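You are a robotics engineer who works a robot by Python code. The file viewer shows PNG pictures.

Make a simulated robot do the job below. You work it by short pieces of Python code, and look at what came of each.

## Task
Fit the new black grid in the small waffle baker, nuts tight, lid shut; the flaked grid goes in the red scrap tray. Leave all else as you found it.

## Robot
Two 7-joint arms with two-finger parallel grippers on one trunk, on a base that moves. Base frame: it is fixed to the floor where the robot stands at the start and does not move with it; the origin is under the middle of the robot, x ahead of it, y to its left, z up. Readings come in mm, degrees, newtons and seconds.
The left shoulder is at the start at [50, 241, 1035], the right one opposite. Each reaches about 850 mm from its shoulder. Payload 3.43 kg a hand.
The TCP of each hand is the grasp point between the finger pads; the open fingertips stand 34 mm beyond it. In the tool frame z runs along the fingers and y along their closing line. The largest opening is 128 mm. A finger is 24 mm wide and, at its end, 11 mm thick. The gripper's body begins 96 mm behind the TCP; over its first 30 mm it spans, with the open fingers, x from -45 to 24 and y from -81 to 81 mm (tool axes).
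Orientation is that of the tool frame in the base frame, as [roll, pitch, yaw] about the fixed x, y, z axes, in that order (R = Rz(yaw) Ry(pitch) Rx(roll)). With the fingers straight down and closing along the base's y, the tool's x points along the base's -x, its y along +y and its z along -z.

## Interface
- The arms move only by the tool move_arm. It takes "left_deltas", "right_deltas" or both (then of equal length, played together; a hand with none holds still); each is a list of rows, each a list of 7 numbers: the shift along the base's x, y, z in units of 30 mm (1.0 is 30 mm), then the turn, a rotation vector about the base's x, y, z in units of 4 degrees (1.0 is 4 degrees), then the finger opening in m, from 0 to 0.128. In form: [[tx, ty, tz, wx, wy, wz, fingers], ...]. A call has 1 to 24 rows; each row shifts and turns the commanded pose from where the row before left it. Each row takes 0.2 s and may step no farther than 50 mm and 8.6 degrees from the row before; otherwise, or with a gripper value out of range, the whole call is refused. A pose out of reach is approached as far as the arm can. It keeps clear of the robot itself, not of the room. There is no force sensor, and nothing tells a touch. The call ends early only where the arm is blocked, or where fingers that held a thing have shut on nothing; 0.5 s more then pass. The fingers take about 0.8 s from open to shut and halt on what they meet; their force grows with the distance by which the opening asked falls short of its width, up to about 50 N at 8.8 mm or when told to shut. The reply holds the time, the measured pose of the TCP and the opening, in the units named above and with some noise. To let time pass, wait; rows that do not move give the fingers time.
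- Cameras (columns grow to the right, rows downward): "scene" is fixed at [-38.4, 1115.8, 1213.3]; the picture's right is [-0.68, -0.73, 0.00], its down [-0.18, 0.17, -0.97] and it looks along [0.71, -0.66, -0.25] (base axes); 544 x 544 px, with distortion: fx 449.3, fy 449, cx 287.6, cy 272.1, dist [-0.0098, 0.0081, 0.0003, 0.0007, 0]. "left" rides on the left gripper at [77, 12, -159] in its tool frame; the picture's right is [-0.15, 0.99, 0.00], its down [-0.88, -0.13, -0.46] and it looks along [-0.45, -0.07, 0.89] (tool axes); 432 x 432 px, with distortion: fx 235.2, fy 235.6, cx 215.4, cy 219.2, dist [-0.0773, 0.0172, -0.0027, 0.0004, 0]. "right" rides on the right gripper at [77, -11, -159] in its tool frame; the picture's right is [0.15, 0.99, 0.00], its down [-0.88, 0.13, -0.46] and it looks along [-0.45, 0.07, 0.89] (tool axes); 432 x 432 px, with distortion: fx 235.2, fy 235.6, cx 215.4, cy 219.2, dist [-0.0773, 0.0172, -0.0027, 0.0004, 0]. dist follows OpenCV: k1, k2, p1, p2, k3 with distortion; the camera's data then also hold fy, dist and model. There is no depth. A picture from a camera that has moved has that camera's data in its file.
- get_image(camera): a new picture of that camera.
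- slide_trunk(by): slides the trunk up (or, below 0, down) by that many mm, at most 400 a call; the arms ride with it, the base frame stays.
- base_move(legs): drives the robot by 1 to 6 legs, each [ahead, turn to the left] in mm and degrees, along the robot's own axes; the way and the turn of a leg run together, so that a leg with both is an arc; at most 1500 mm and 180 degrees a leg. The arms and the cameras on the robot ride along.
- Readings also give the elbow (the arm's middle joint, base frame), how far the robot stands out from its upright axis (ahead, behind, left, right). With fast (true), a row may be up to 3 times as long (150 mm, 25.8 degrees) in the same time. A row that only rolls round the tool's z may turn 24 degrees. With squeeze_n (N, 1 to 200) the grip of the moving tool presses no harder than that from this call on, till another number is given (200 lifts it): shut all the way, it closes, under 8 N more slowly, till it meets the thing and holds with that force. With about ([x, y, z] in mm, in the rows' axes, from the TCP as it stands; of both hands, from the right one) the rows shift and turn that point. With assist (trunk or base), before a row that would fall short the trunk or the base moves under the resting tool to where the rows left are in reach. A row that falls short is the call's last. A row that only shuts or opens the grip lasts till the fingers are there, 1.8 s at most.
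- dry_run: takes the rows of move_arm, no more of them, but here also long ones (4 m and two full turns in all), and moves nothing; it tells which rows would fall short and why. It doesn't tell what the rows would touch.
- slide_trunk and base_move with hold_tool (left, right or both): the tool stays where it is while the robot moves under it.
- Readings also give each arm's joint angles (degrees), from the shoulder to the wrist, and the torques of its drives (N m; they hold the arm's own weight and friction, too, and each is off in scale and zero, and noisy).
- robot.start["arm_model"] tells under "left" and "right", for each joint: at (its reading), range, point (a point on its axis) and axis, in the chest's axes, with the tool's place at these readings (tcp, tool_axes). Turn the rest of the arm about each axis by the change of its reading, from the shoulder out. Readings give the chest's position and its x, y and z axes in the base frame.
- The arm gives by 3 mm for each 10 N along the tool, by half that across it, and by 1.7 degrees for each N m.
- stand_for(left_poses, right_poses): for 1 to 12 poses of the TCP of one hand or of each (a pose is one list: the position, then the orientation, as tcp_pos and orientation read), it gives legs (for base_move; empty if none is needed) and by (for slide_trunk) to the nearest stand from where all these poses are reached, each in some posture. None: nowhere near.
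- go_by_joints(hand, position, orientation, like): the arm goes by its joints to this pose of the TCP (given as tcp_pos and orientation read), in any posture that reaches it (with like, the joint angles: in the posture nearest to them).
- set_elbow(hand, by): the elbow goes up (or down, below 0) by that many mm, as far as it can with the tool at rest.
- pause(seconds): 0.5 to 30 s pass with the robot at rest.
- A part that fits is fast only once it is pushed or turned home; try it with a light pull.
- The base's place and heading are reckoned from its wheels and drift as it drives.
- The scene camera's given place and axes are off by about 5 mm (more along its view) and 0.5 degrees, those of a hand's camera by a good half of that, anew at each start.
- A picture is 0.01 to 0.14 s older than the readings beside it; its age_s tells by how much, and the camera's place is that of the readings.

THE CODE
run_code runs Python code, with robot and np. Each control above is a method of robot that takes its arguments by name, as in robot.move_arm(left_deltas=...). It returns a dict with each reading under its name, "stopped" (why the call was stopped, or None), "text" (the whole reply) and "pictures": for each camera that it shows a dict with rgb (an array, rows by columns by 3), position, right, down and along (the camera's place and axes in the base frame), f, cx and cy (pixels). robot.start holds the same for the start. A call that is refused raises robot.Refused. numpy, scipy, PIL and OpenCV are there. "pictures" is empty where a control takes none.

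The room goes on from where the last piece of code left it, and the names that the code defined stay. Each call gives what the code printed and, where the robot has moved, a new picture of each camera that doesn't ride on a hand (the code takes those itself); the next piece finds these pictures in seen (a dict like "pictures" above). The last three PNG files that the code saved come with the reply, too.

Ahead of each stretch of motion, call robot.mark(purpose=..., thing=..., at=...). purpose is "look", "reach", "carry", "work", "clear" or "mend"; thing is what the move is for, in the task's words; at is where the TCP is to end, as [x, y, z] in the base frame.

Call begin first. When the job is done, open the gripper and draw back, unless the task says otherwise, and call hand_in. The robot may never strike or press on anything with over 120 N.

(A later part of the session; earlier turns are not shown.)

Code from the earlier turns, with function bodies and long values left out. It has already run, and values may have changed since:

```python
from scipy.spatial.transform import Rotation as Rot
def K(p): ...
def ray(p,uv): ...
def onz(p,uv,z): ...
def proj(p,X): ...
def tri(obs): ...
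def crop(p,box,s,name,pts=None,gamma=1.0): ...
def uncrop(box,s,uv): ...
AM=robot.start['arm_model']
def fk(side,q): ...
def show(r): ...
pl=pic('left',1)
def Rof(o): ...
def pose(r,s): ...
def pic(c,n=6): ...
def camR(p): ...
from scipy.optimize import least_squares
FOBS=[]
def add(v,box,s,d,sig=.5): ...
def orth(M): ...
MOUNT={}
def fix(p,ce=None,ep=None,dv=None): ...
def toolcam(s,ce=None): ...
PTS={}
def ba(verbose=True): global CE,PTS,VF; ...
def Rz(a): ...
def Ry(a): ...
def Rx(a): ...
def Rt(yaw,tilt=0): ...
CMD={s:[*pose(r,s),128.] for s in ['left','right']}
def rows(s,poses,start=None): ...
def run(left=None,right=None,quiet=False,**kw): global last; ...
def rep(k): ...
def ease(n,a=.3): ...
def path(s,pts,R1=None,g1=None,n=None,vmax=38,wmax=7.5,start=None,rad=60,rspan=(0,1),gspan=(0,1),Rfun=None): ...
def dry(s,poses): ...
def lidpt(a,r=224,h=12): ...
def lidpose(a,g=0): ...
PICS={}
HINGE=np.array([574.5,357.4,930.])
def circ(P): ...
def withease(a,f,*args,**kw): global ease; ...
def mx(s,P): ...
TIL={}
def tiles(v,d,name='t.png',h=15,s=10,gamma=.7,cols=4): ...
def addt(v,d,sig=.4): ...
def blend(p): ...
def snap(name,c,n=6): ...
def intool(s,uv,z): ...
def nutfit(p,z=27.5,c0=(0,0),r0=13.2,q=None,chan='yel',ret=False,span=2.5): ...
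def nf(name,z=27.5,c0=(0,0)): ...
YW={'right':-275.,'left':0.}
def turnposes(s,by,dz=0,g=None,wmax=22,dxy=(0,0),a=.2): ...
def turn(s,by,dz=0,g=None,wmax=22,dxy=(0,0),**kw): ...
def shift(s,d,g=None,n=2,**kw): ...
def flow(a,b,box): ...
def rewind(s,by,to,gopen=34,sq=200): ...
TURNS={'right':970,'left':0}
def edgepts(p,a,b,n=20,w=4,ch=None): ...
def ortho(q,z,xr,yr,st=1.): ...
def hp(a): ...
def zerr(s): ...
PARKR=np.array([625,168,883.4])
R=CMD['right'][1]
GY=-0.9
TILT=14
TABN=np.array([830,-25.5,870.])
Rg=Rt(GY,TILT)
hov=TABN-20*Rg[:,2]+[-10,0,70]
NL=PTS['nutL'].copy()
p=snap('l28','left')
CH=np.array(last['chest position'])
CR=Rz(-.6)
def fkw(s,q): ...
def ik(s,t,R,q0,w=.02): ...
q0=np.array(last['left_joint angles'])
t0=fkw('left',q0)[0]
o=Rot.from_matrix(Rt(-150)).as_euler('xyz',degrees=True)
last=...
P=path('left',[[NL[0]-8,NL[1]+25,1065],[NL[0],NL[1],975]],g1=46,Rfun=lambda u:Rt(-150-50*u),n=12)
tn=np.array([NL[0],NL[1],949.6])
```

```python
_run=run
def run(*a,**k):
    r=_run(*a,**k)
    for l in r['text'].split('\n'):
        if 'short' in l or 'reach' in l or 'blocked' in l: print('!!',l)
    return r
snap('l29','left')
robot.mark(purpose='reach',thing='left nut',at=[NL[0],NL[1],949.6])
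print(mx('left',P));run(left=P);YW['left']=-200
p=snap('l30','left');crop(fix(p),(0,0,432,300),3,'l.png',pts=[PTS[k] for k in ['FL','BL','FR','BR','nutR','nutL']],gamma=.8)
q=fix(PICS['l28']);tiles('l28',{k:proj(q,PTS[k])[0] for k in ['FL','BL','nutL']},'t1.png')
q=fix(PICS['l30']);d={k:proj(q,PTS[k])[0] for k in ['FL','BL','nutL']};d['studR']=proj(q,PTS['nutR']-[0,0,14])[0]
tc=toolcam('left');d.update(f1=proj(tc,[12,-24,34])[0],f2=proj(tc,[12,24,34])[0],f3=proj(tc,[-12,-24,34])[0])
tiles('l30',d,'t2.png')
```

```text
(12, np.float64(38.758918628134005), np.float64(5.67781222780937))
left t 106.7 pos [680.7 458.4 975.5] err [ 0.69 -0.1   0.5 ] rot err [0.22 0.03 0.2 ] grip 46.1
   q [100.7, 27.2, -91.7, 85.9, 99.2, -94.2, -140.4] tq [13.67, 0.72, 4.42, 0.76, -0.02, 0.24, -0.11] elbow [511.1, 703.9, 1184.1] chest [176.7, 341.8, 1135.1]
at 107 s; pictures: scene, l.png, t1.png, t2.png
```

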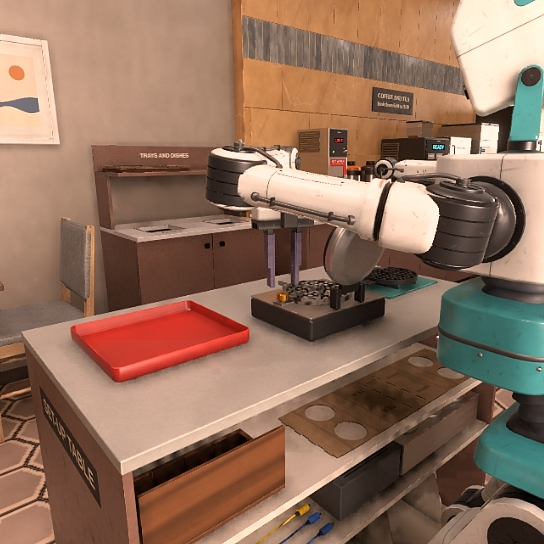

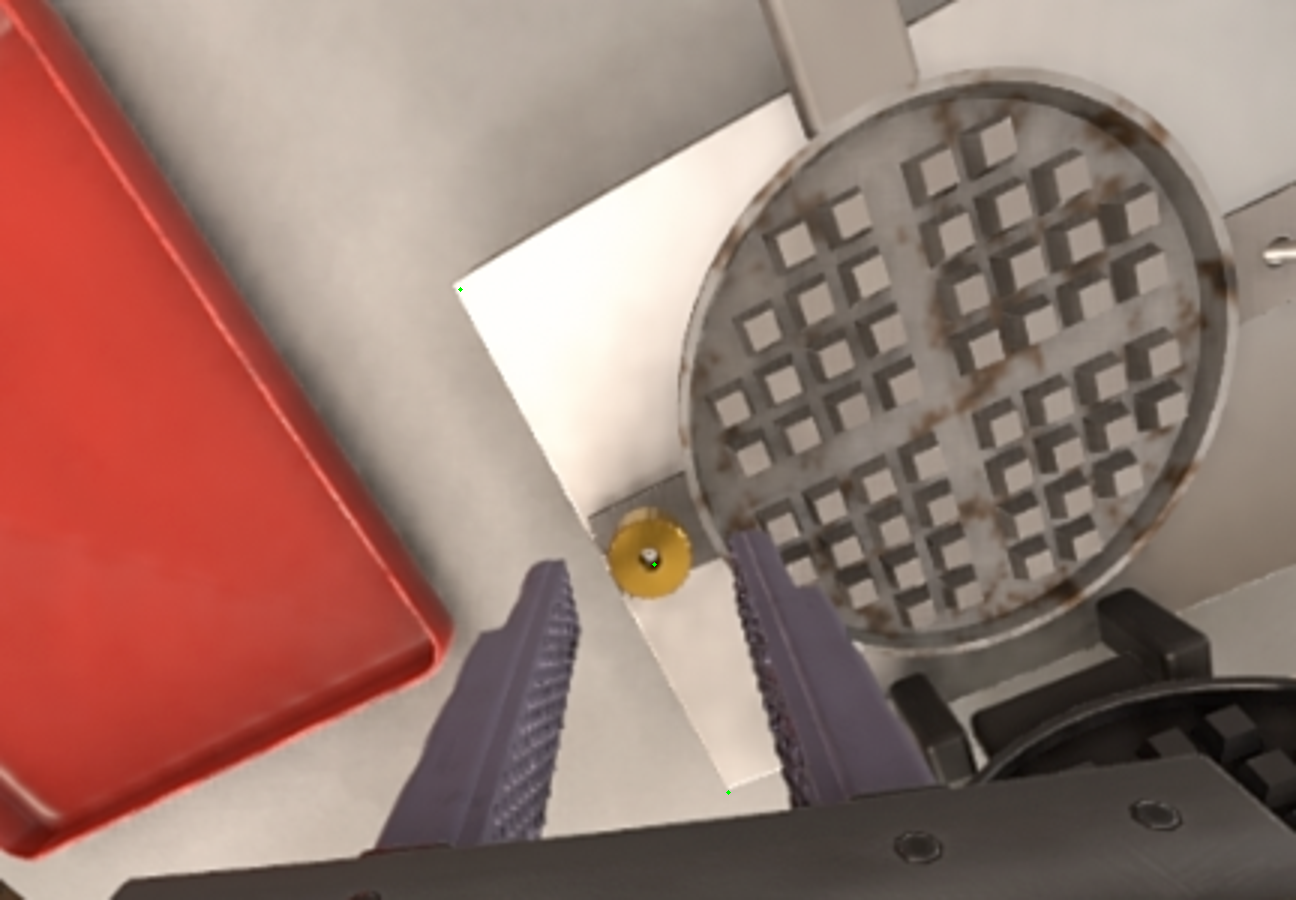

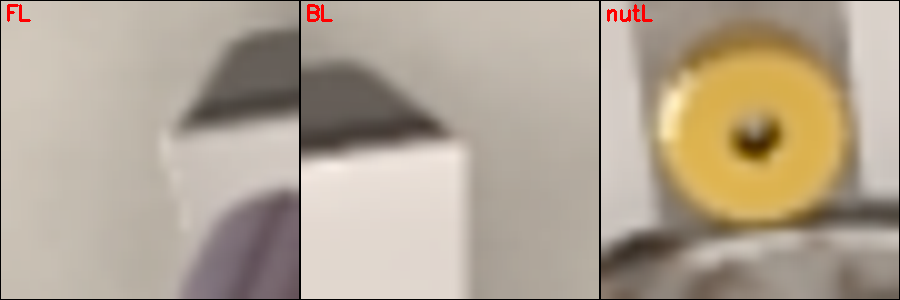

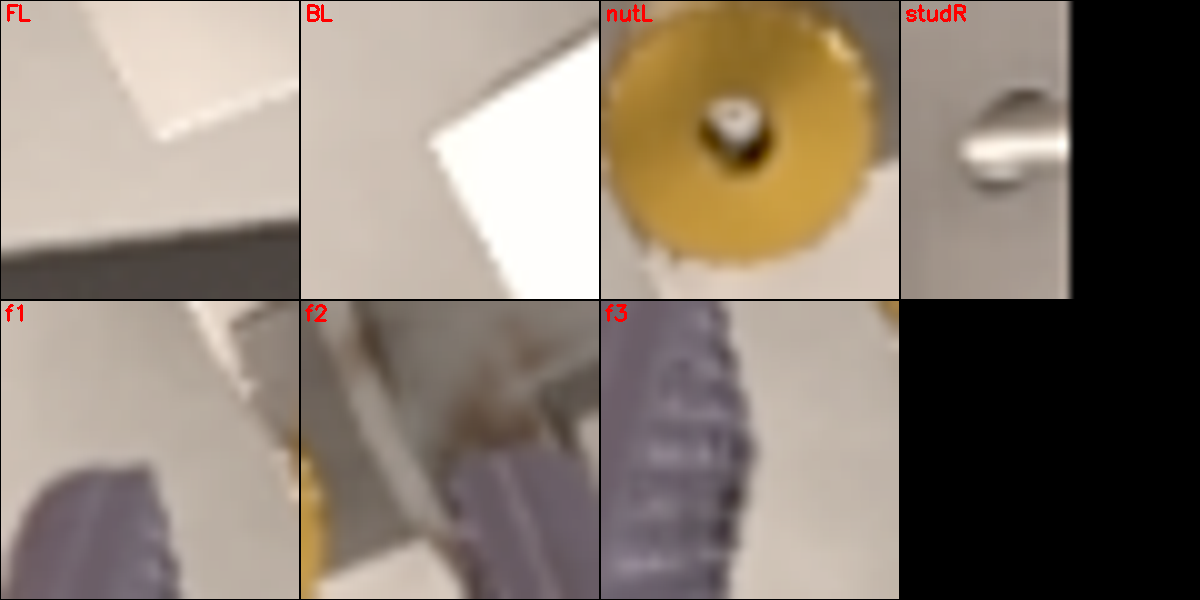

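```python
addt('l28',dict(FL=(160,137),BL=(468,141),nutL=(755,134)))
addt('l30',dict(FL=(160,142),BL=(427,144),nutL=(736,133)))
for k,uv,x,sg in [('f1',(153,464),12,-1),('f2',(447,452),12,1),('f3',(760,455),-12,-1)]:
    u0,v0,s=TIL['l30'][k];FOBS.append(('left',x,sg,23.0,np.array(uncrop((u0,v0),s,uv))))
ba()
alll=[p0_left,pl]+[p for p in PICS.values() if p['cam']=='left']
print(MOUNT['left'][0]);print(np.array([p['R'].T@((p['raw'][0] if 'raw' in p else p['position'])-p['t']) for p in alll]))
o,h=nf('l30',975.3-922.2,(0,0));p=PICS['l30'];print(p['t']+p['R']@np.r_[o[0],53.1],CMD['left'][0]+CMD['left'][1]@np.r_[o[0],53.1])
```

```text
{'left': array([-1.41,  1.03,  1.56, -0.59, -0.22,  0.16]), 'right': array([-0.33, -0.96, -0.17,  0.21, -0.08,  0.09]), 'scene': array([ 5.79, -3.97,  0.49,  0.05, -0.37,  0.26])} [0.26 0.86 0.09] [-0.42  0.75 -0.19] rms 0.5997588761255221
BL [778.7 473.9 895.8] [0.5 0.5 0.9] [('pr3', 0.4), ('pr2', 0.5), ('S', 0.1), ('r4', 0.4), ('r6', 0.5), ('l28', 0.4), ('l30', 0.6)]
BR [768.2 228.3 895.8] [0.5 0.4 0.9] [('pr3', 0.7), ('pr2', 0.1), ('r4', 0.7), ('r6', 0.2), ('r11', 0.8), ('r12', 0.2)]
FL [567.8 483.3 895.7] [0.5 0.4 0.9] [('pr3', 0.4), ('pr2', 0.2), ('pl2', 0.5), ('pl3', 0.4), ('S', 0.9), ('r9', 1.0), ('r11', 0.5), ('l28', 0.3), ('l30', 0.6)]
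FR [557.6 238.6 895.9] [0.5 0.5 0.9] [('pr3', 0.5), ('pr2', 0.3), ('S', 0.2), ('r9', 0.2), ('r11', 0.6), ('r12', 0.8)]
HL [817.3 364.2 950.7] [1.4 0.5 1.6] [('pr3', 0.4), ('pr2', 0.7), ('S', 0.7), ('r4', 0.5)]
HR [817.4 334.8 950.7] [1.4 0.6 1.6] [('pr3', 0.4), ('S', 0.4), ('r4', 0.2)]
eLf [744.3  96.4 862.9] [0.6 0.8 1.4] [('r9', 0.1), ('r6', 0.2), ('pr2', 0.3), ('r11', 0.3), ('r12', 0.3)]
eLn [712.7  97.  862.9] [0.6 0.8 1.4] [('r9', 0.7), ('r6', 0.2), ('pr2', 0.3), ('r11', 0.6), ('r12', 0.3)]
gL [728.8  80.1 862.9] [0.7 1.  1.4] [('r9', 0.6), ('r6', 0.3), ('pr2', 0.2), ('r11', 0.1)]
gR [ 725.1 -128.8  862.9] [1.  1.7 1.4] [('r9', 0.2), ('r11', 0.1)]
hL [755.8 365.6 950.7] [0.9 0.5 1.6] [('pr3', 0.7), ('S', 0.5), ('r4', 0.3)]
hR [755.5 337.  950.7] [0.9 0.5 1.6] [('pr3', 0.8), ('S', 0.3), ('r4', 0.3)]
mF [864.3  99.  842.5] [1.4 1.4 2.1] [('r9', 0.1), ('r6', 0.1), ('pr2', 0.1), ('r11', 0.3)]
mN [634.3 103.6 842.5] [0.7 1.3 2.1] [('r9', 0.1), ('r6', 0.1), ('pr2', 0.1), ('r11', 0.3)]
nutL [680.6 459.2 920.8] [0.4 0.4 0.9] [('pr3', 0.3), ('pr2', 0.2), ('pl2', 1.0), ('S', 0.4), ('r4', 0.4), ('r11', 0.6), ('l28', 0.6), ('l30', 0.6)]
nutR [671.7 251.3 920.8] [0.4 0.4 0.9] [('pr3', 0.4), ('pr2', 0.2), ('r11', 0.2), ('r12', 0.3)]
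oR [686.7 235.2 900.3] [0.5 0.5 1.7] [('r11', 0.0), ('r12', 0.0)]
pL [565.9 405.3 940.7] [0.7 0.7 1.4] [('pr3', 0.4), ('pr2', 0.4), ('pl3', 0.1), ('S', 0.5)]
pR [563.1 326.5 940.7] [0.8 0.8 1.4] [('pr3', 0.3), ('pr2', 0.3), ('S', 0.1)]
tL [852.9 -10.2 873.3] [2.4 2.7 2.9] [('r9', 0.4), ('r6', 0.2), ('S', 0.3)]
tLb [852.5  -9.1 864.4] [2.7 3.2 3.4] [('r9', 0.1), ('r6', 0.1), ('S', 0.2)]
tR [853.6 -38.2 873.3] [2.4 2.9 2.9] [('r9', 0.1), ('r6', 0.1), ('S', 0.1)]
[  76.6   12.1 -158.8]
[[  77.5   11.3 -159.3]
 [  75.8   12.5 -159.1]
 [  78.3   10.9 -160.3]
 [  78.9   10.7 -159.7]
 [  77.3   12.1 -158.1]]
l30 outer ([0.79, -0.7], 25.97, array([216.2, 186. ])) hole ([0.73, -0.6], 6.47, array([216.3, 186. ]))
[681.7 459.  922.4] [681.  458.9 921.9]
at 107 s; pictures: none, as the robot has not moved
```

```python
GL=np.array([680.7,459.0,948.8])
P=path('left',[GL],Rt(-220),34,n=5)
run(left=P+[P[-1]],squeeze_n=200);YW['left']=-220
p=snap('l31','left');o,h=nf('l31',27.3);crop(p,(165,155,265,245),10,'l.png',gamma=.9)
if np.linalg.norm(o[0])<1.6:
    run(left=[(GL,Rt(-220),0)])
    p=snap('l32','left');o,h=nf('l32',27.3);crop(p,(165,155,265,245),10,'l2.png',gamma=.9)
p=snap('s31','scene');crop(fix(p),(255,270,315,320),18,'s.png',gamma=.8)
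```

```text
left t 108.3 pos [680.7 458.6 947.4] err [ 0.  -0.4 -1.4] rot err [ 0.01 -0.14 -0.1 ] grip 35.0
   q [97.9, 27.9, -92.5, 87.2, 96.7, -91.5, -160.3] tq [14.04, -0.17, 4.63, 0.16, 0.1, 0.06, -0.18] elbow [513.2, 709.3, 1172.7] chest [177.3, 342.9, 1135.5]
l31 outer ([0.13, -0.01], 26.44, array([217.1, 196.9])) hole ([-0.28, -0.1], 6.24, array([217.1, 197.4]))
left t 109.1 pos [680.8 458.8 947.6] err [ 0.1 -0.2 -1.2] rot err [ 0.09 -0.21 -0.1 ] grip 25.6
   q [97.9, 27.9, -92.6, 87.2, 96.7, -91.5, -160.3] tq [13.26, 0.2, 4.33, 0.78, 0.15, 0.2, -0.16] elbow [513.2, 709.3, 1172.7] chest [177.3, 342.9, 1135.5]
l32 outer ([0.6, -0.07], 26.61, array([216.9, 196.4])) hole ([-0.0, 0.34], 5.97, array([217.5, 197. ]))
at 109 s; pictures: scene, l.png, l2.png, s.png
```

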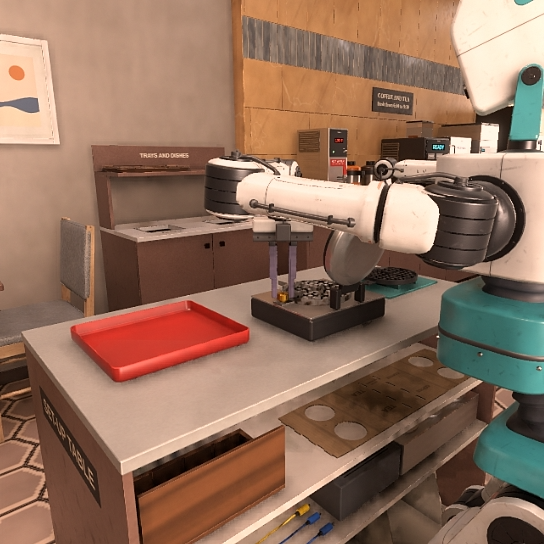

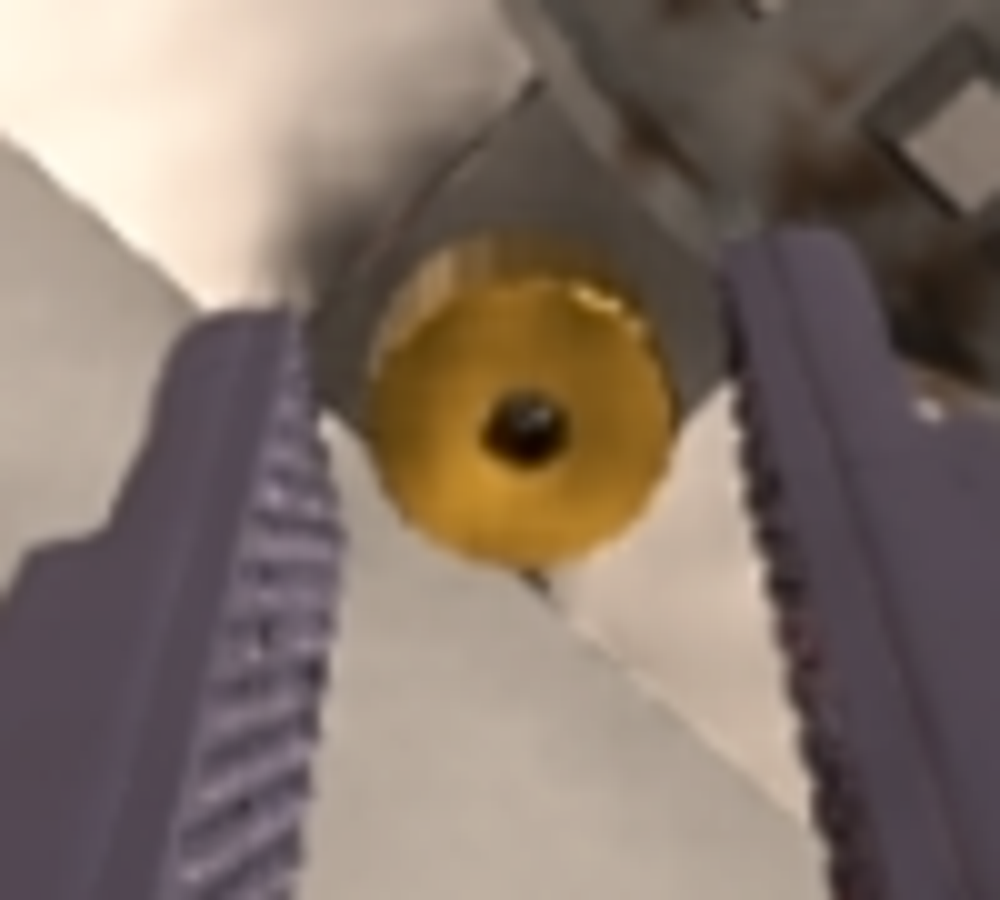

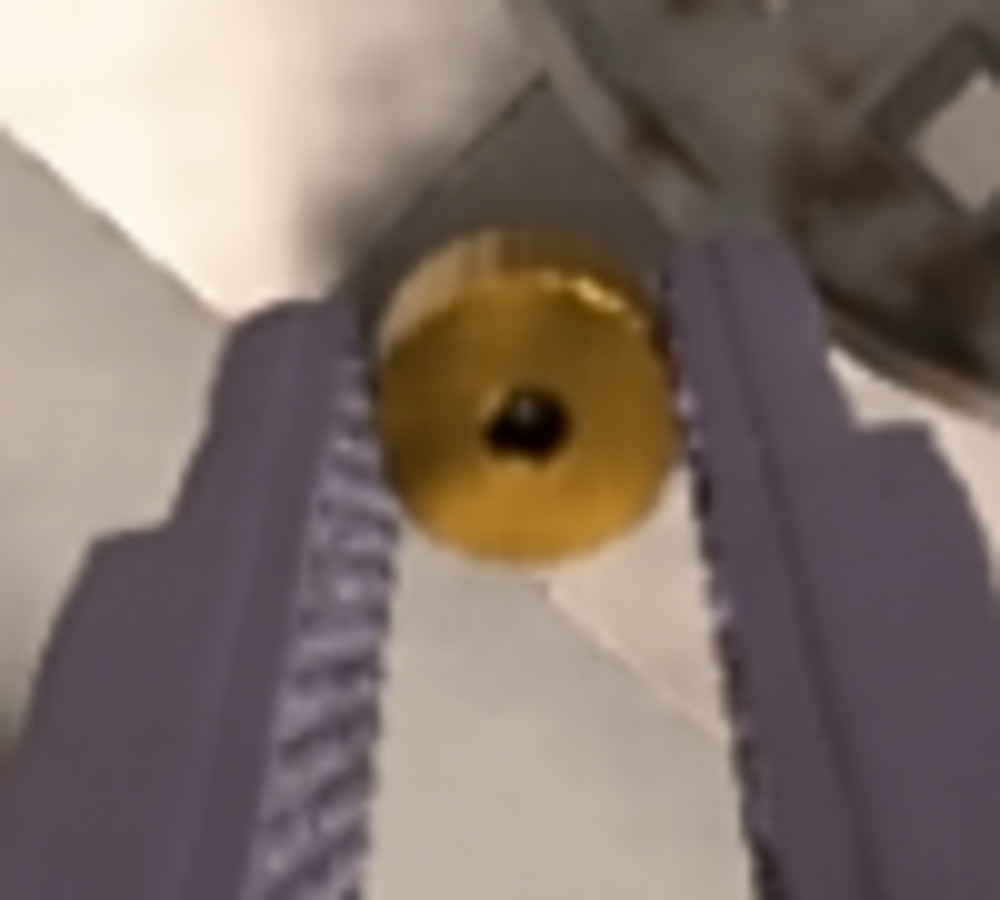

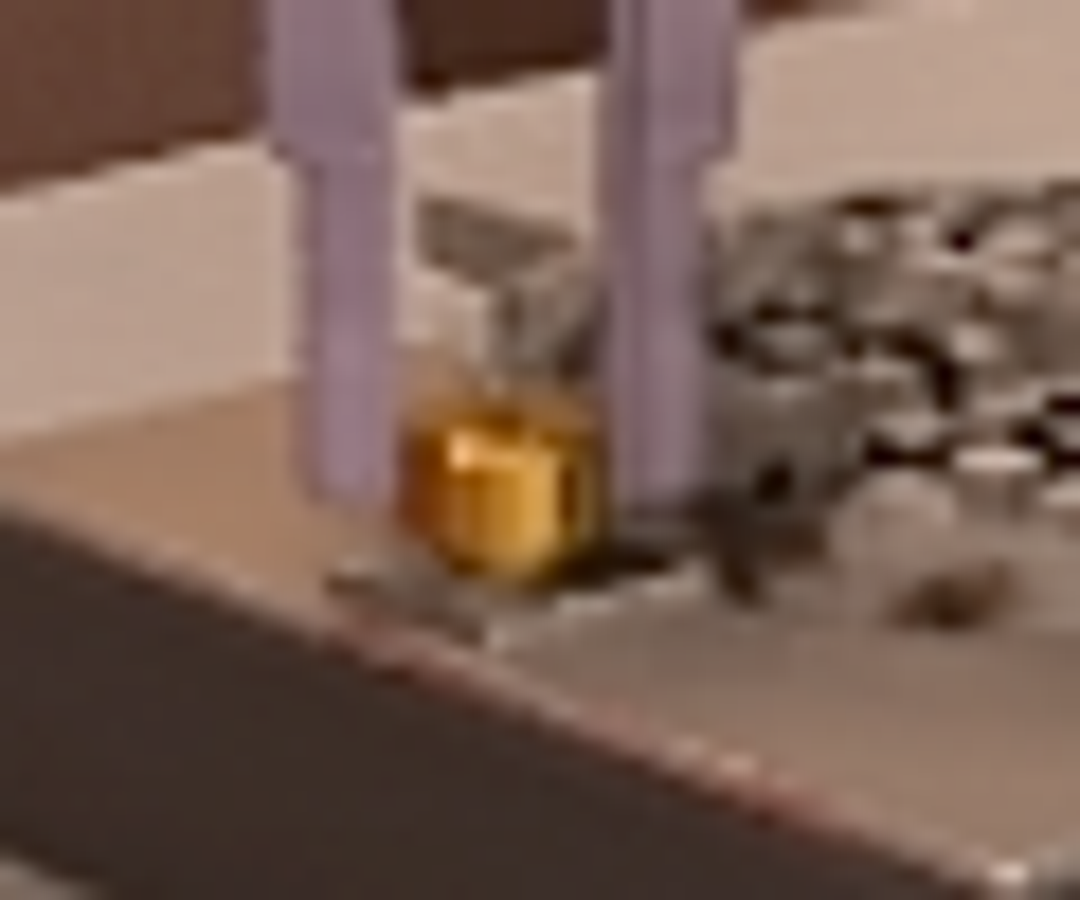

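```python
robot.mark(purpose='work',thing='left nut',at=(GL+[0,0,4]).tolist())
def bad(): return bool(last['stopped']) or 'short by' in last['text']
turn('left',322,1.2);TURNS['left']=322
p=snap('l33','left');nf('l33',27.3);crop(fix(p),(0,0,432,300),3,'l.png',pts=[PTS[k] for k in ['FL','BL','FR','BR','nutR','nutL']],gamma=.8)
```

```text
left t 113.4 pos [680.5 459.3 948.7] err [-0.2  0.3 -1.3] rot err [ 0.02 -0.1   0.2 ] grip 25.6
   q [111.5, 25.3, -111.8, 87.1, 110.1, -79.4, 158.9] tq [16.25, 1.07, 5.33, -1.35, -0.27, 0.11, -0.2] elbow [502.0, 696.0, 1237.8] chest [177.9, 342.9, 1135.1]
l33 outer ([0.11, 0.11], 26.01, array([217.2, 196.9])) hole ([0.32, 0.05], 6.2, array([217.1, 196.7]))
at 113 s; pictures: scene, l.png
```

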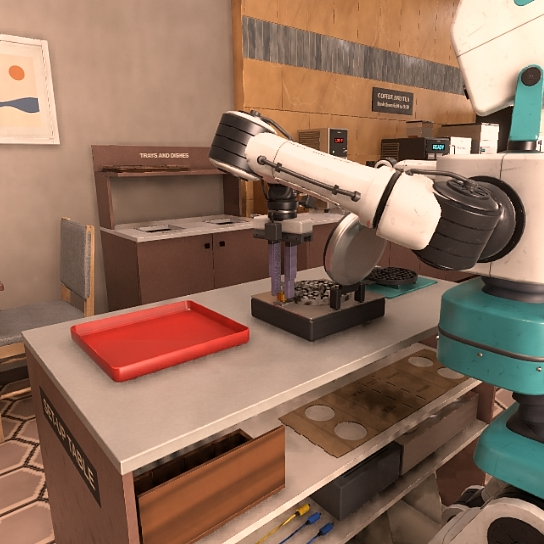

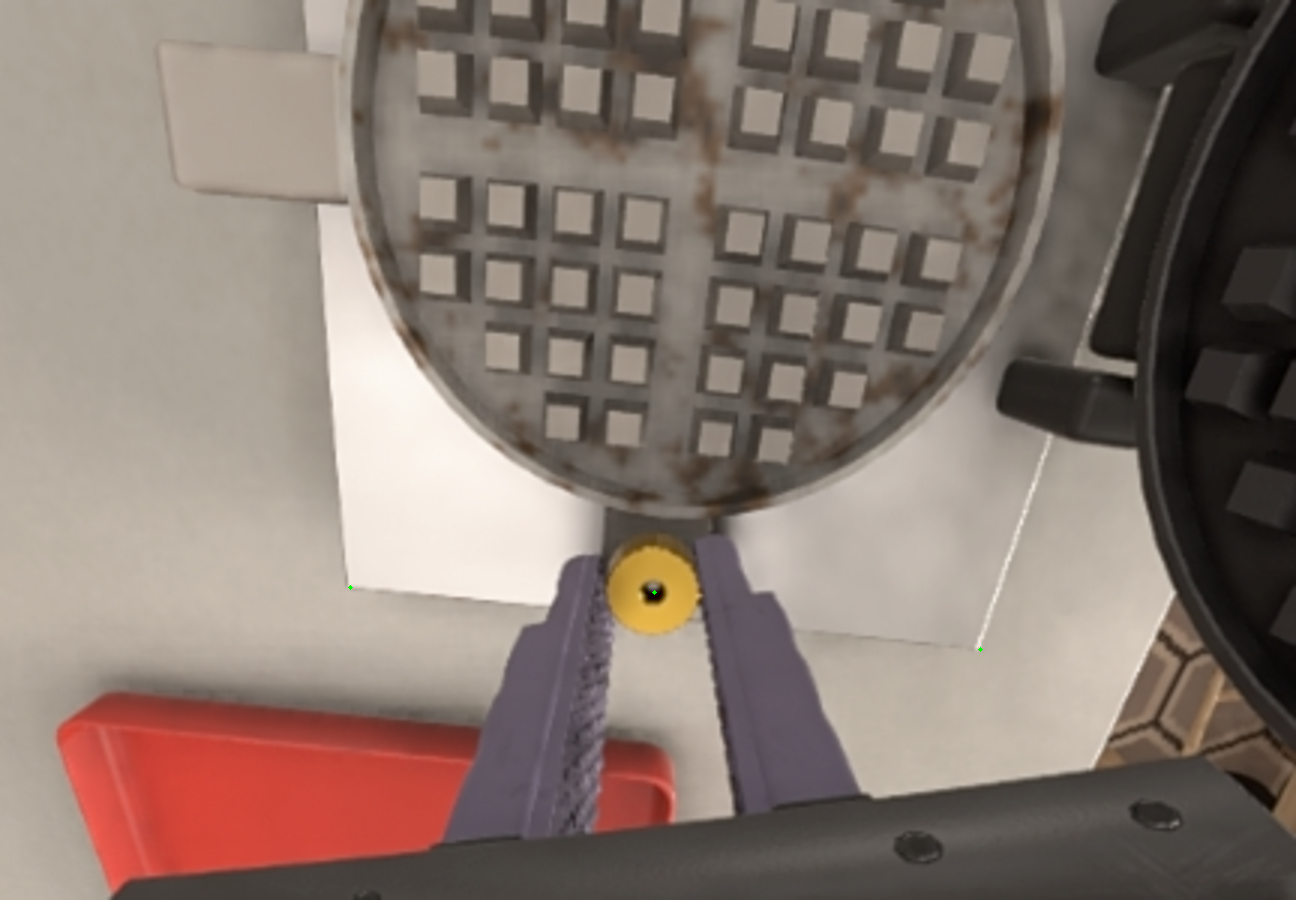

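```python
for i in range(4):
    rewind('left',-324 if i==0 else -326,GL+[0,0,.7+.55*i])
    if bad(): break
    turn('left',326,1.2 if i<2 else 3.0);TURNS['left']+=326
    n='l34_%d'%i;p=snap(n,'left');nf(n,27.3)
    if bad() or (i>=2 and zerr('left')>-1.6): break
print(TURNS,YW);crop(p,(165,155,265,245),10,'l.png',gamma=.9)
```

```text
left t 119.0 pos [679.8 458.8 950.6] err [-0.9 -0.2  1.1] rot err [ 0.29 -0.13 -0.  ] grip 26.0
   q [98.6, 27.6, -92.8, 86.8, 97.3, -91.8, -162.3] tq [12.22, 0.05, 4.17, 0.34, 0.04, 0.35, -0.24] elbow [510.7, 707.8, 1174.9] chest [177.6, 342.9, 1135.1]
left t 123.1 pos [680.6 458.9 952.9] err [-0.1 -0.1  2.2] rot err [ 0.02 -0.1   0.2 ] grip 26.0
   q [111.4, 25.4, -111.3, 86.8, 110.1, -80.0, 160.9] tq [12.42, -0.44, 3.25, -0.34, 0.18, 0.29, -0.14] elbow [501.7, 697.5, 1232.5] chest [177.4, 342.8, 1135.2]
l34_0 outer ([0.79, 0.15], 25.59, array([217.2, 196.2])) hole ([0.84, 0.12], 6.54, array([217.1, 196.2]))
left t 128.2 pos [680.2 459.  950.3] err [-0.5   0.    0.25] rot err [0.06 0.22 0.2 ] grip 26.0
   q [98.3, 27.7, -92.5, 86.5, 97.4, -91.9, -162.4] tq [13.76, 0.06, 4.35, 0.48, -0.07, 0.17, -0.22] elbow [511.9, 704.9, 1174.6] chest [177.6, 342.8, 1134.7]
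left t 132.8 pos [681.  458.7 951.1] err [ 0.3  -0.3  -0.15] rot err [0.07 0.12 0.1 ] grip 26.0
   q [111.6, 25.1, -111.8, 86.6, 110.6, -79.8, 160.6] tq [15.8, 0.69, 5.2, -1.71, -0.05, -0.05, -0.22] elbow [498.6, 696.3, 1236.2] chest [177.9, 342.9, 1135.3]
l34_1 outer ([-0.24, 0.01], 25.81, array([217.2, 197.3])) hole ([-0.4, 0.22], 6.02, array([217.5, 197.5]))
left t 138.5 pos [680.3 459.5 952.7] err [-0.4  0.5  2.1] rot err [ 0.15 -0.13 -0.3 ] grip 25.5
   q [97.9, 27.7, -91.6, 86.8, 96.7, -92.5, -162.4] tq [12.54, -1.32, 4.45, 0.99, 0.47, 1.04, -0.2] elbow [511.6, 706.6, 1175.5] chest [177.4, 343.1, 1135.5]
left t 142.9 pos [680.6 459.1 952.2] err [-0.1  0.1 -1.4] rot err [ 0.12 -0.07 -0.1 ] grip 25.5
   q [111.4, 25.4, -110.9, 86.9, 109.9, -80.4, 160.8] tq [14.29, 0.39, 4.56, -1.11, 0.08, 0.22, -0.22] elbow [505.9, 697.3, 1234.0] chest [177.8, 342.9, 1135.2]
l34_2 outer ([0.68, 0.11], 25.61, array([217.2, 196.3])) hole ([0.56, 0.22], 5.86, array([217.3, 196.4]))
{'right': 1630, 'left': 1300} {'right': 42.0, 'left': 104}
at 143 s; pictures: scene, l.png
```

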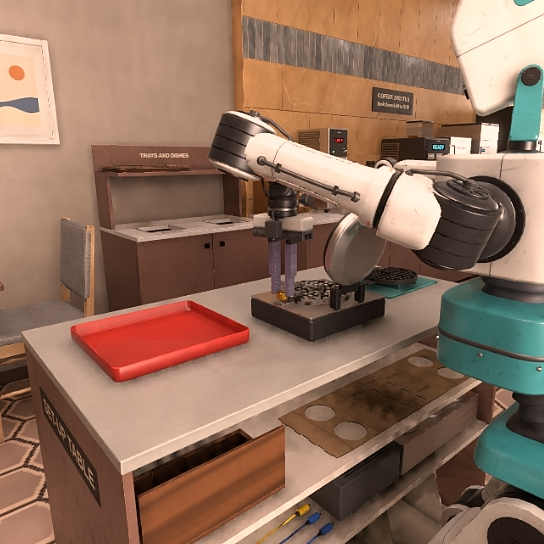

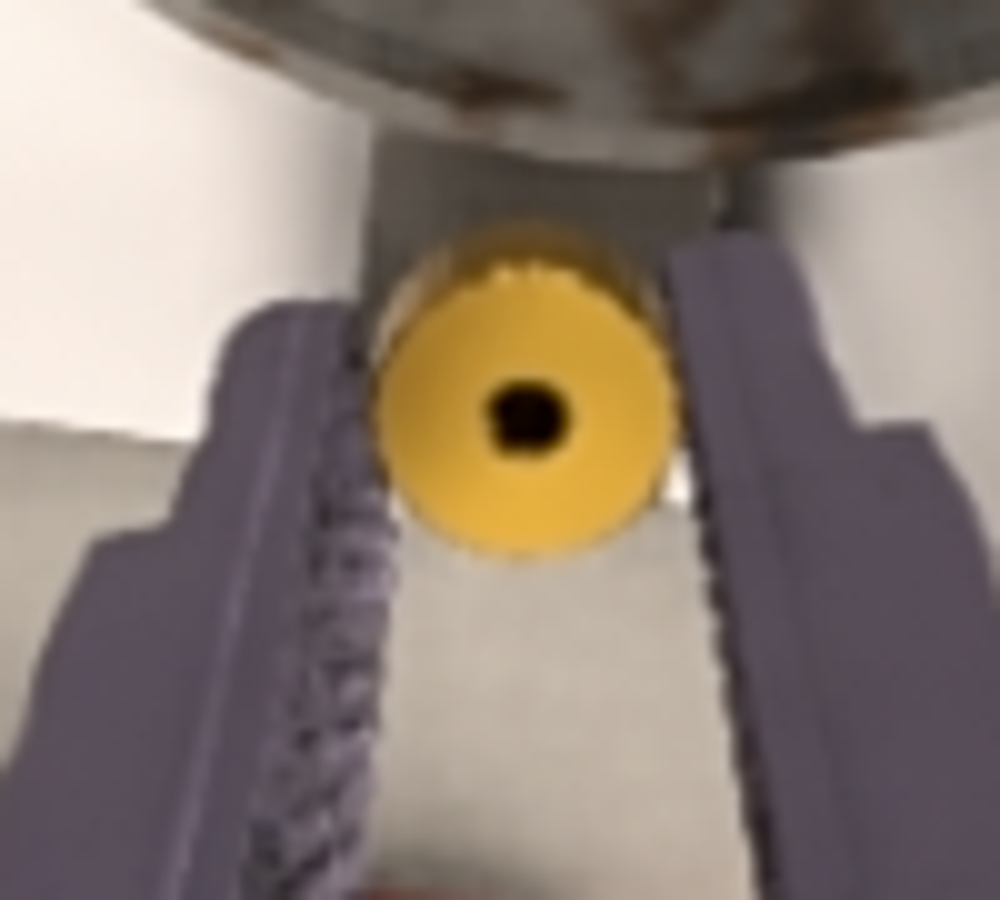

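```python
rewind('left',-326,GL+[0,0,1.6])
turn('left',326,3.2);TURNS['left']+=326
shift('left',[0,0,3])
p=snap('l35','left');nf('l35',27.3);crop(p,(165,155,265,245),10,'l.png',gamma=.9)
p=snap('s35','scene');crop(fix(p),(255,270,315,320),18,'s.png',gamma=.8)
```

```text
left t 148.7 pos [681.9 458.2 953. ] err [ 1.2 -0.8  2.6] rot err [-0.  0. -0.] grip 25.3
   q [98.1, 27.7, -91.9, 86.6, 97.1, -92.3, -162.6] tq [12.12, -0.3, 4.23, 0.35, -0.08, 0.35, -0.24] elbow [511.1, 706.3, 1176.0] chest [177.6, 342.8, 1135.1]
left t 153.0 pos [679.9 459.6 955.2] err [-0.8  0.6  1.6] rot err [0.02 0.32 0.2 ] grip 25.3
   q [110.7, 25.5, -110.0, 86.3, 109.8, -81.2, 160.9] tq [13.73, -0.14, 4.24, -0.65, 0.08, 0.23, -0.19] elbow [506.1, 694.5, 1229.0] chest [177.7, 342.8, 1135.1]
left t 153.6 pos [680.7 458.6 957.3] err [ 0.  -0.4  0.7] rot err [0.02 0.32 0.1 ] grip 25.3
   q [111.0, 25.5, -109.8, 86.2, 110.0, -81.5, 160.7] tq [13.89, 0.37, 4.47, -1.13, 0.1, 0.03, -0.25] elbow [503.3, 697.0, 1230.8] chest [177.7, 342.8, 1135.1]
l35 outer ([-0.11, 0.09], 25.75, array([217.3, 197.2])) hole ([-0.28, 0.13], 5.91, array([217.3, 197.4]))
at 154 s; pictures: scene, l.png, s.png
```

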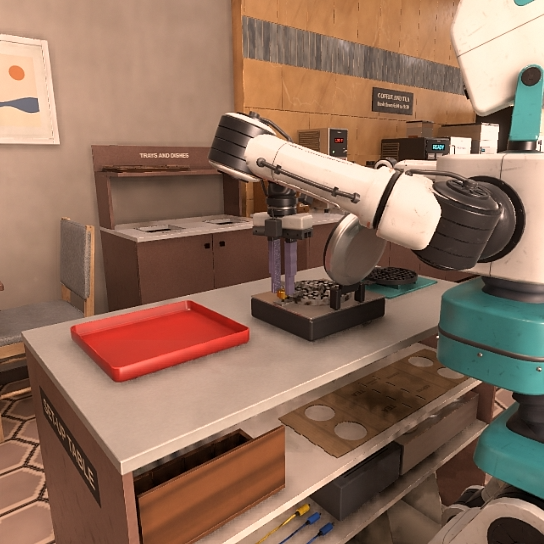

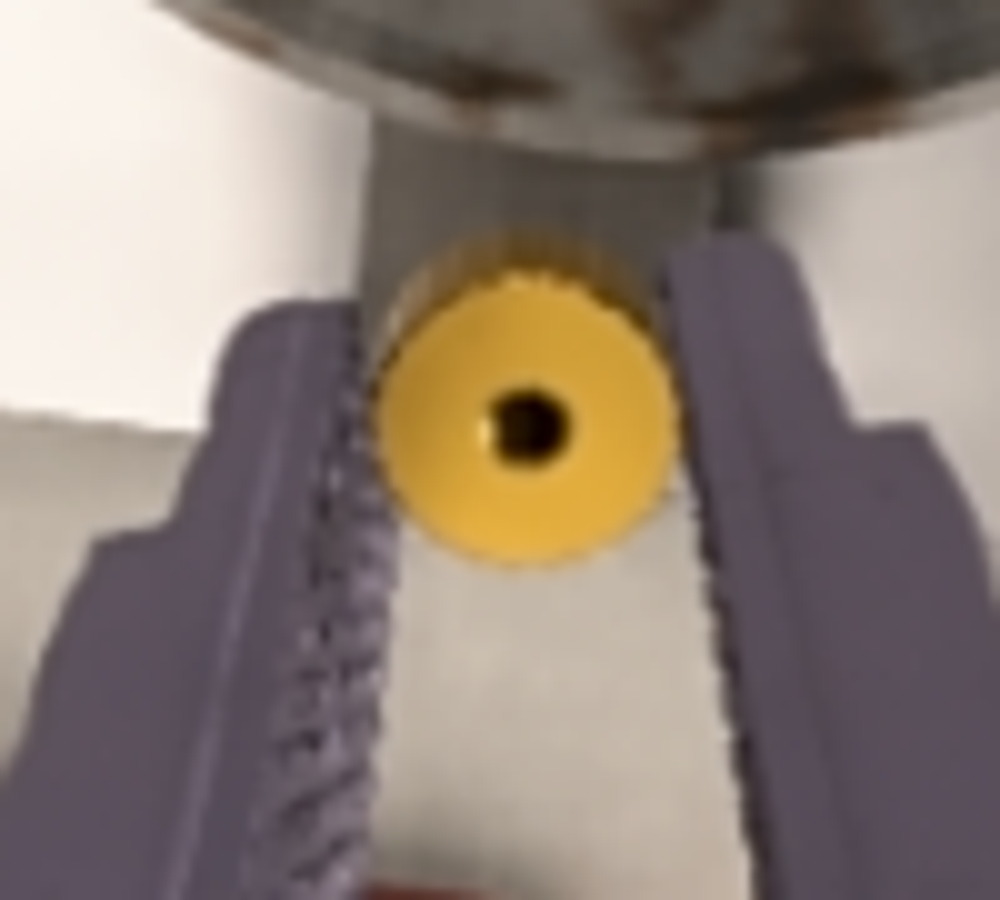

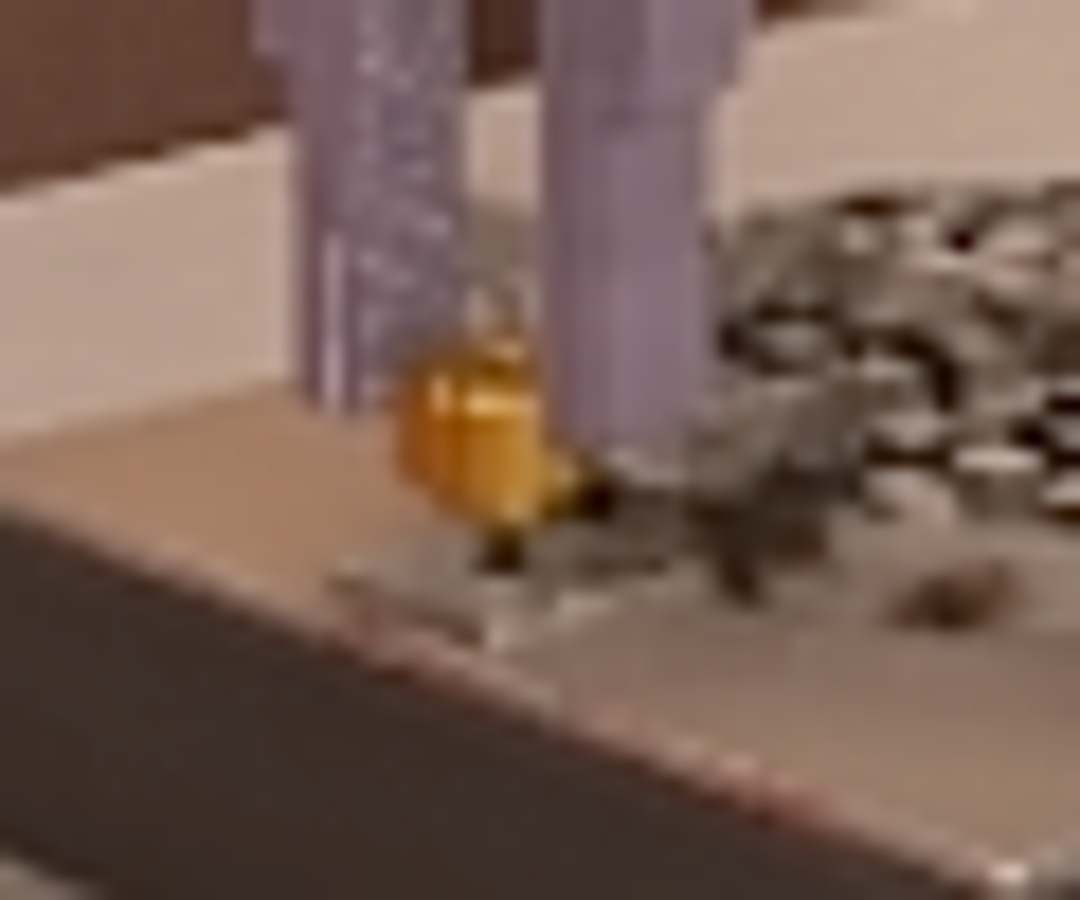

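```python
PARKL=np.array([605,570,885.])
robot.mark(purpose='carry',thing='left nut',at=PARKL.tolist())
shift('left',[0,0,5])
if zerr('left')>-2:
    t=CMD['left'][0]
    P=path('left',[[t[0],t[1],992],[PARKL[0],PARKL[1],985],PARKL+[0,0,4]],n=14,rad=18)
    P+=path('left',[PARKL],n=2,start=P[-1])
    run(left=P)
    p=snap('l36','left');nf('l36',27.3)
    crop(fix(p),(0,0,432,300),3,'l.png',pts=[PTS[k] for k in ['FL','BL']],gamma=.8)
    p=snap('s36','scene');crop(fix(p),(240,280,320,370),12,'s.png',gamma=.8,pts=[[605,570,838]])
```

```text
left t 154.3 pos [680.9 459.7 963.1] err [0.2 0.7 1.5] rot err [0.02 0.32 0.1 ] grip 25.3
   q [111.4, 25.5, -109.4, 86.0, 110.3, -82.2, 160.6] tq [13.64, 0.1, 4.26, -1.16, 0.1, 0.01, -0.25] elbow [500.7, 696.0, 1235.4] chest [177.7, 342.8, 1135.1]
left t 157.8 pos [605.3 569.5 887. ] err [ 0.3 -0.5  2. ] rot err [0.02 0.32 0.1 ] grip 25.3
   q [110.6, 49.4, -118.3, 111.4, 98.5, -74.0, 162.3] tq [10.81, -1.77, 4.14, 0.2, 0.01, 0.19, -0.18] elbow [436.4, 803.6, 1204.7] chest [177.0, 344.0, 1135.2]
l36 outer ([-0.17, 0.04], 25.7, array([217.2, 197.3])) hole ([-0.3, 0.12], 6.12, array([217.3, 197.4]))
at 158 s; pictures: scene, l.png, s.png
```

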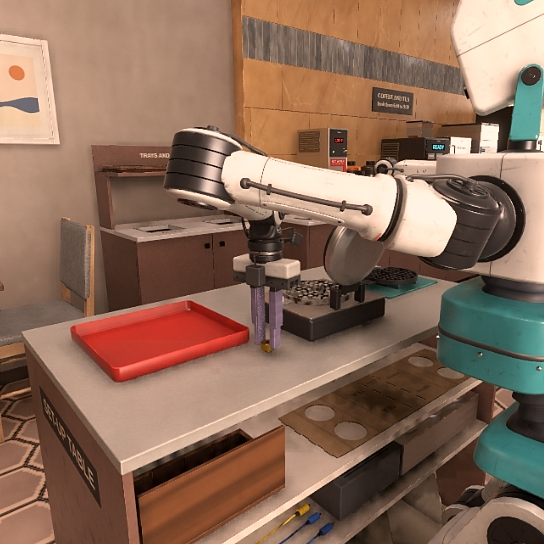

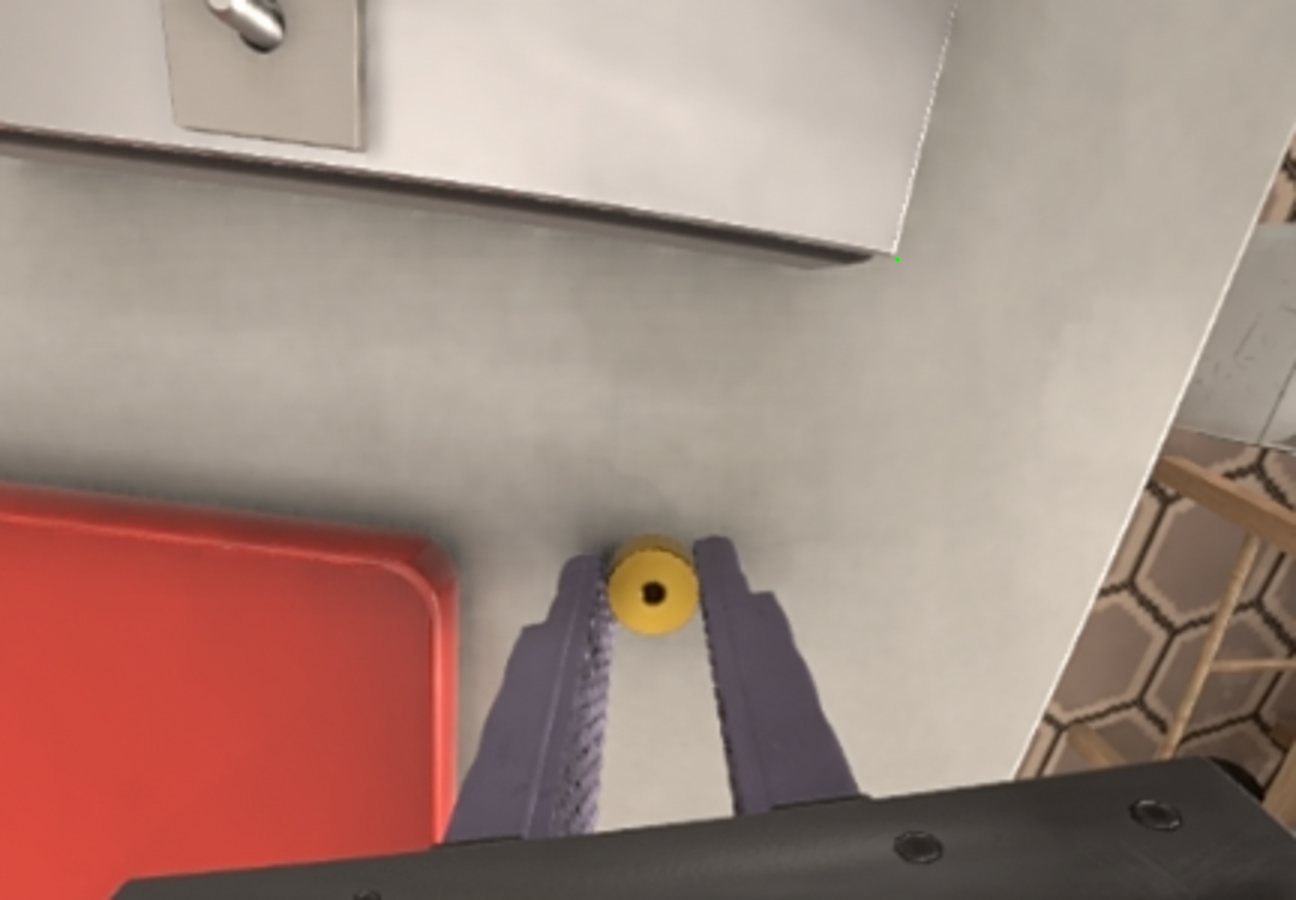

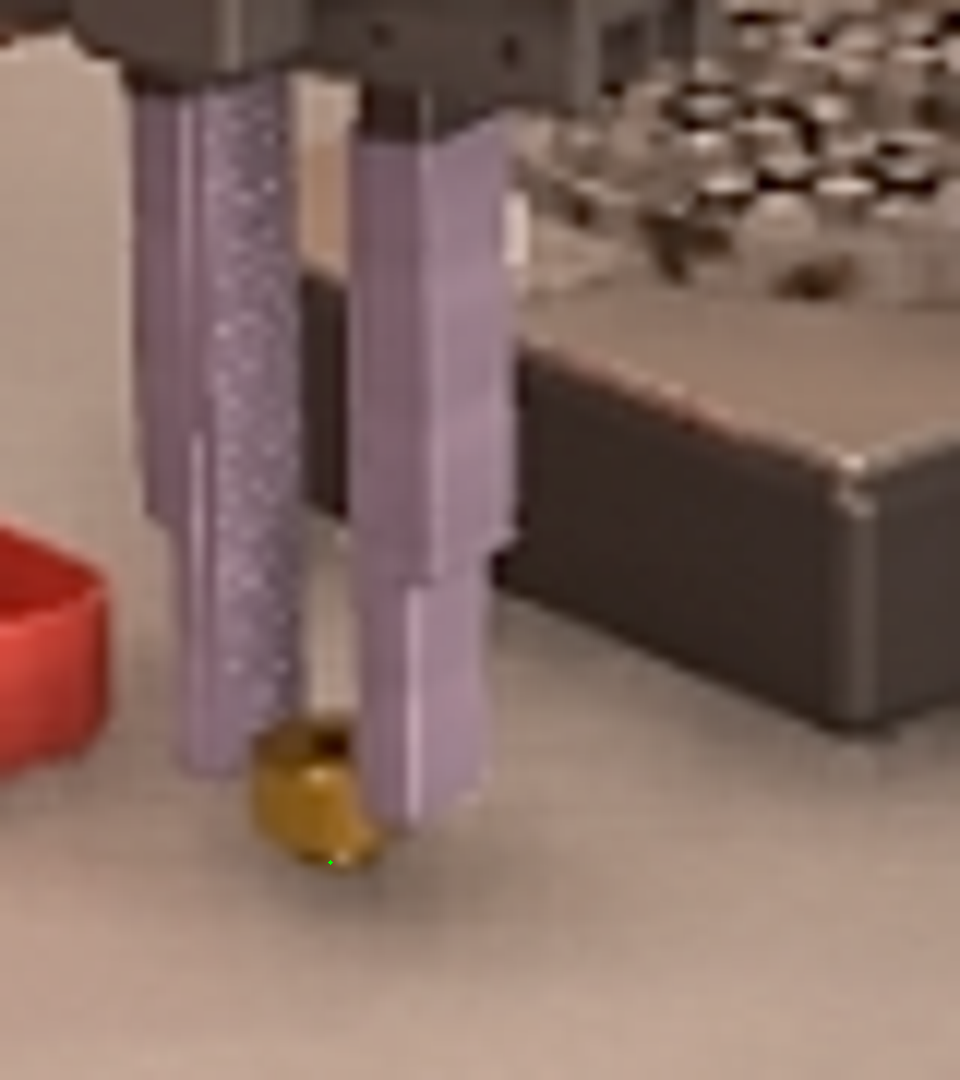

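```python
R=CMD['left'][1]
C0=(PTS['nutL']+PTS['nutR'])/2;d=PTS['nutL']-PTS['nutR'];YAW=-np.degrees(np.arctan2(d[0],d[1]));print(C0,YAW);ex,ey,ez=Rz(YAW).T
TABO=np.r_[(C0+109*ex)[:2],906.5];Ro=Rt(YAW,TILT);GO=TABO-24*Ro[:,2]
robot.mark(purpose='clear',thing='left nut',at=(PARKL+[0,0,100]).tolist())
run(left=[(PARKL-[0,0,1],R,0),(PARKL-[0,0,1],R,42)])
p=snap('l37','left');nf('l37',27.3);crop(p,(165,155,265,245),8,'l0.png',gamma=.9)
P=withease(.2,path,'left',[PARKL+[0,0,110],GO+[-20,40,75],GO+[-5,0,42]],Ro,50,n=18,rspan=(.1,1),rad=45)
print(mx('left',P))
TRAYT=np.array([885,705,875.])
dry('left',P[1::2]+[(GO,Ro,50),(GO+[0,0,45],Ro,0),(GO+[60,120,55],Ro,0),(TRAYT+[0,0,90],Ro,0),(TRAYT,Ro,0)])
```

```text
[676.2 355.3 920.8] -2.4589481545978455
left t 158.4 pos [605.7 570.4 885.9] err [0.7 0.4 1.9] rot err [0.12 0.34 0.1 ] grip 42.6
   q [110.5, 49.4, -118.4, 111.4, 98.4, -73.9, 162.4] tq [10.27, -1.84, 4.14, 0.26, 0.0, 0.21, -0.2] elbow [437.8, 804.8, 1200.8] chest [177.1, 344.1, 1135.2]
l37 outer ([-0.38, -0.06], 25.81, array([217.1, 197.5])) hole ([-0.45, 0.27], 6.03, array([217.5, 197.5]))
(18, np.float64(25.80564285767877), np.float64(8.036863288755418))
every row is in reach
at 158 s; pictures: scene, l0.png
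```

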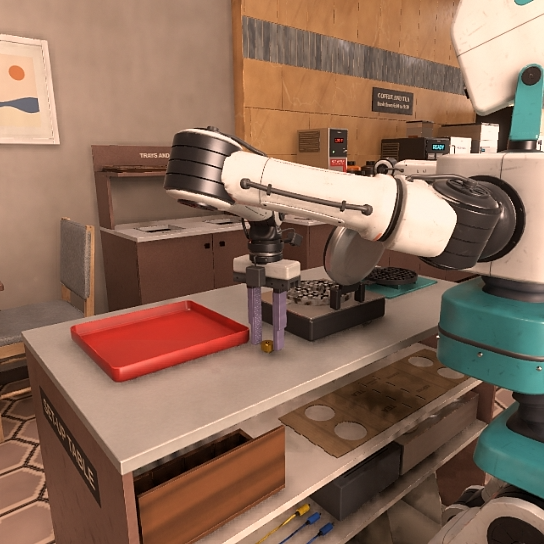

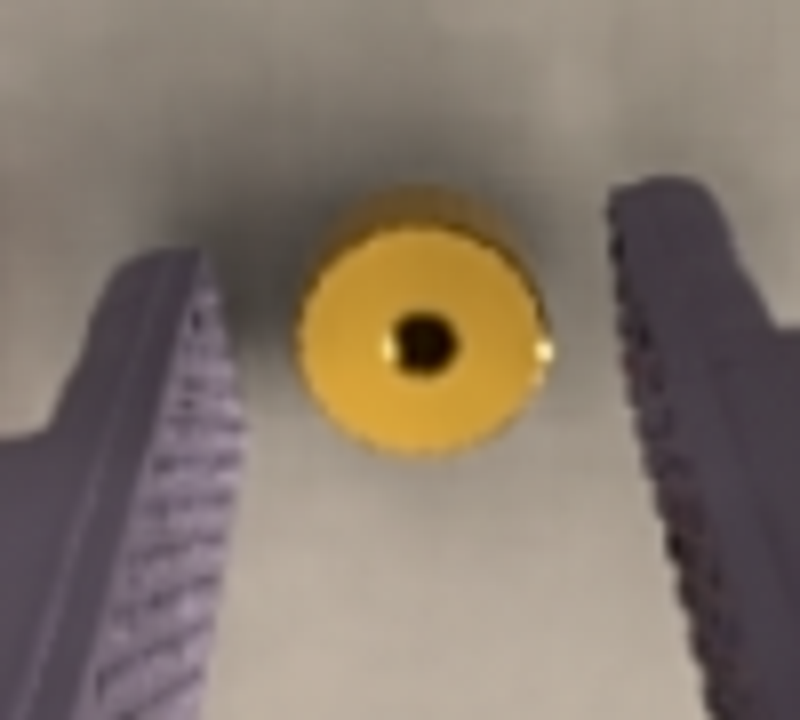

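```python
from scipy.spatial import cKDTree
def lidcloud(a=109):
    L=[[102+r*np.cos(t),r*np.sin(t),h] for r in (0,20,40,60,75,89) for t in np.radians(np.arange(0,360,6)) for h in (-17,0,12)]
    L+=[[x,y,h] for x in range(180,246,5) for y in (-16,0,16) for h in (3,22)]
    return cKDTree(HINGE+np.array(L,float)@(Rz(YAW)@Ry(-a)).T)
LID=lidcloud()
def clear(s,P):
    sph=[([85,12 if s=='left' else -12,-172],24),([0,0,-236],55),([0,0,-170],45)]+[([x,y,z],3) for x in (-45,24) for y in (-81,-40,0,40,81) for z in (-96,-150)]
    return [int(min(LID.query(t+R@np.array(c,float))[0]-r for c,r in sph)) for t,R,g in P]
print(clear('left',P))
if min(clear('left',P))>15:
    robot.mark(purpose='reach',thing='flaked grid',at=GO.tolist())
    run(left=P)
    p=snap('l38','left');crop(fix(p),(0,0,432,300),3,'l.png',pts=[PTS[k] for k in ['BL','BR']]+[PTS['nutL']-[0,0,6],PTS['nutR']-[0,0,6],TABO+[0,0,4.5]],gamma=.8)
```

```text
[45, 49, 58, 59, 63, 67, 64, 60, 58, 60, 63, 68, 76, 84, 90, 91, 91, 92]
left t 162.4 pos [773.6 352.  971.8] err [-0.65  1.16  0.01] rot err [-0.   -0.1   0.16] grip 48.3
   q [104.8, 5.5, -102.8, 62.5, 96.8, -78.7, 54.7] tq [15.57, 1.27, 3.88, -0.48, -0.33, 0.38, -0.16] elbow [529.0, 592.3, 1209.8] chest [177.1, 342.9, 1135.5]
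at 162 s; pictures: scene, l.png
```

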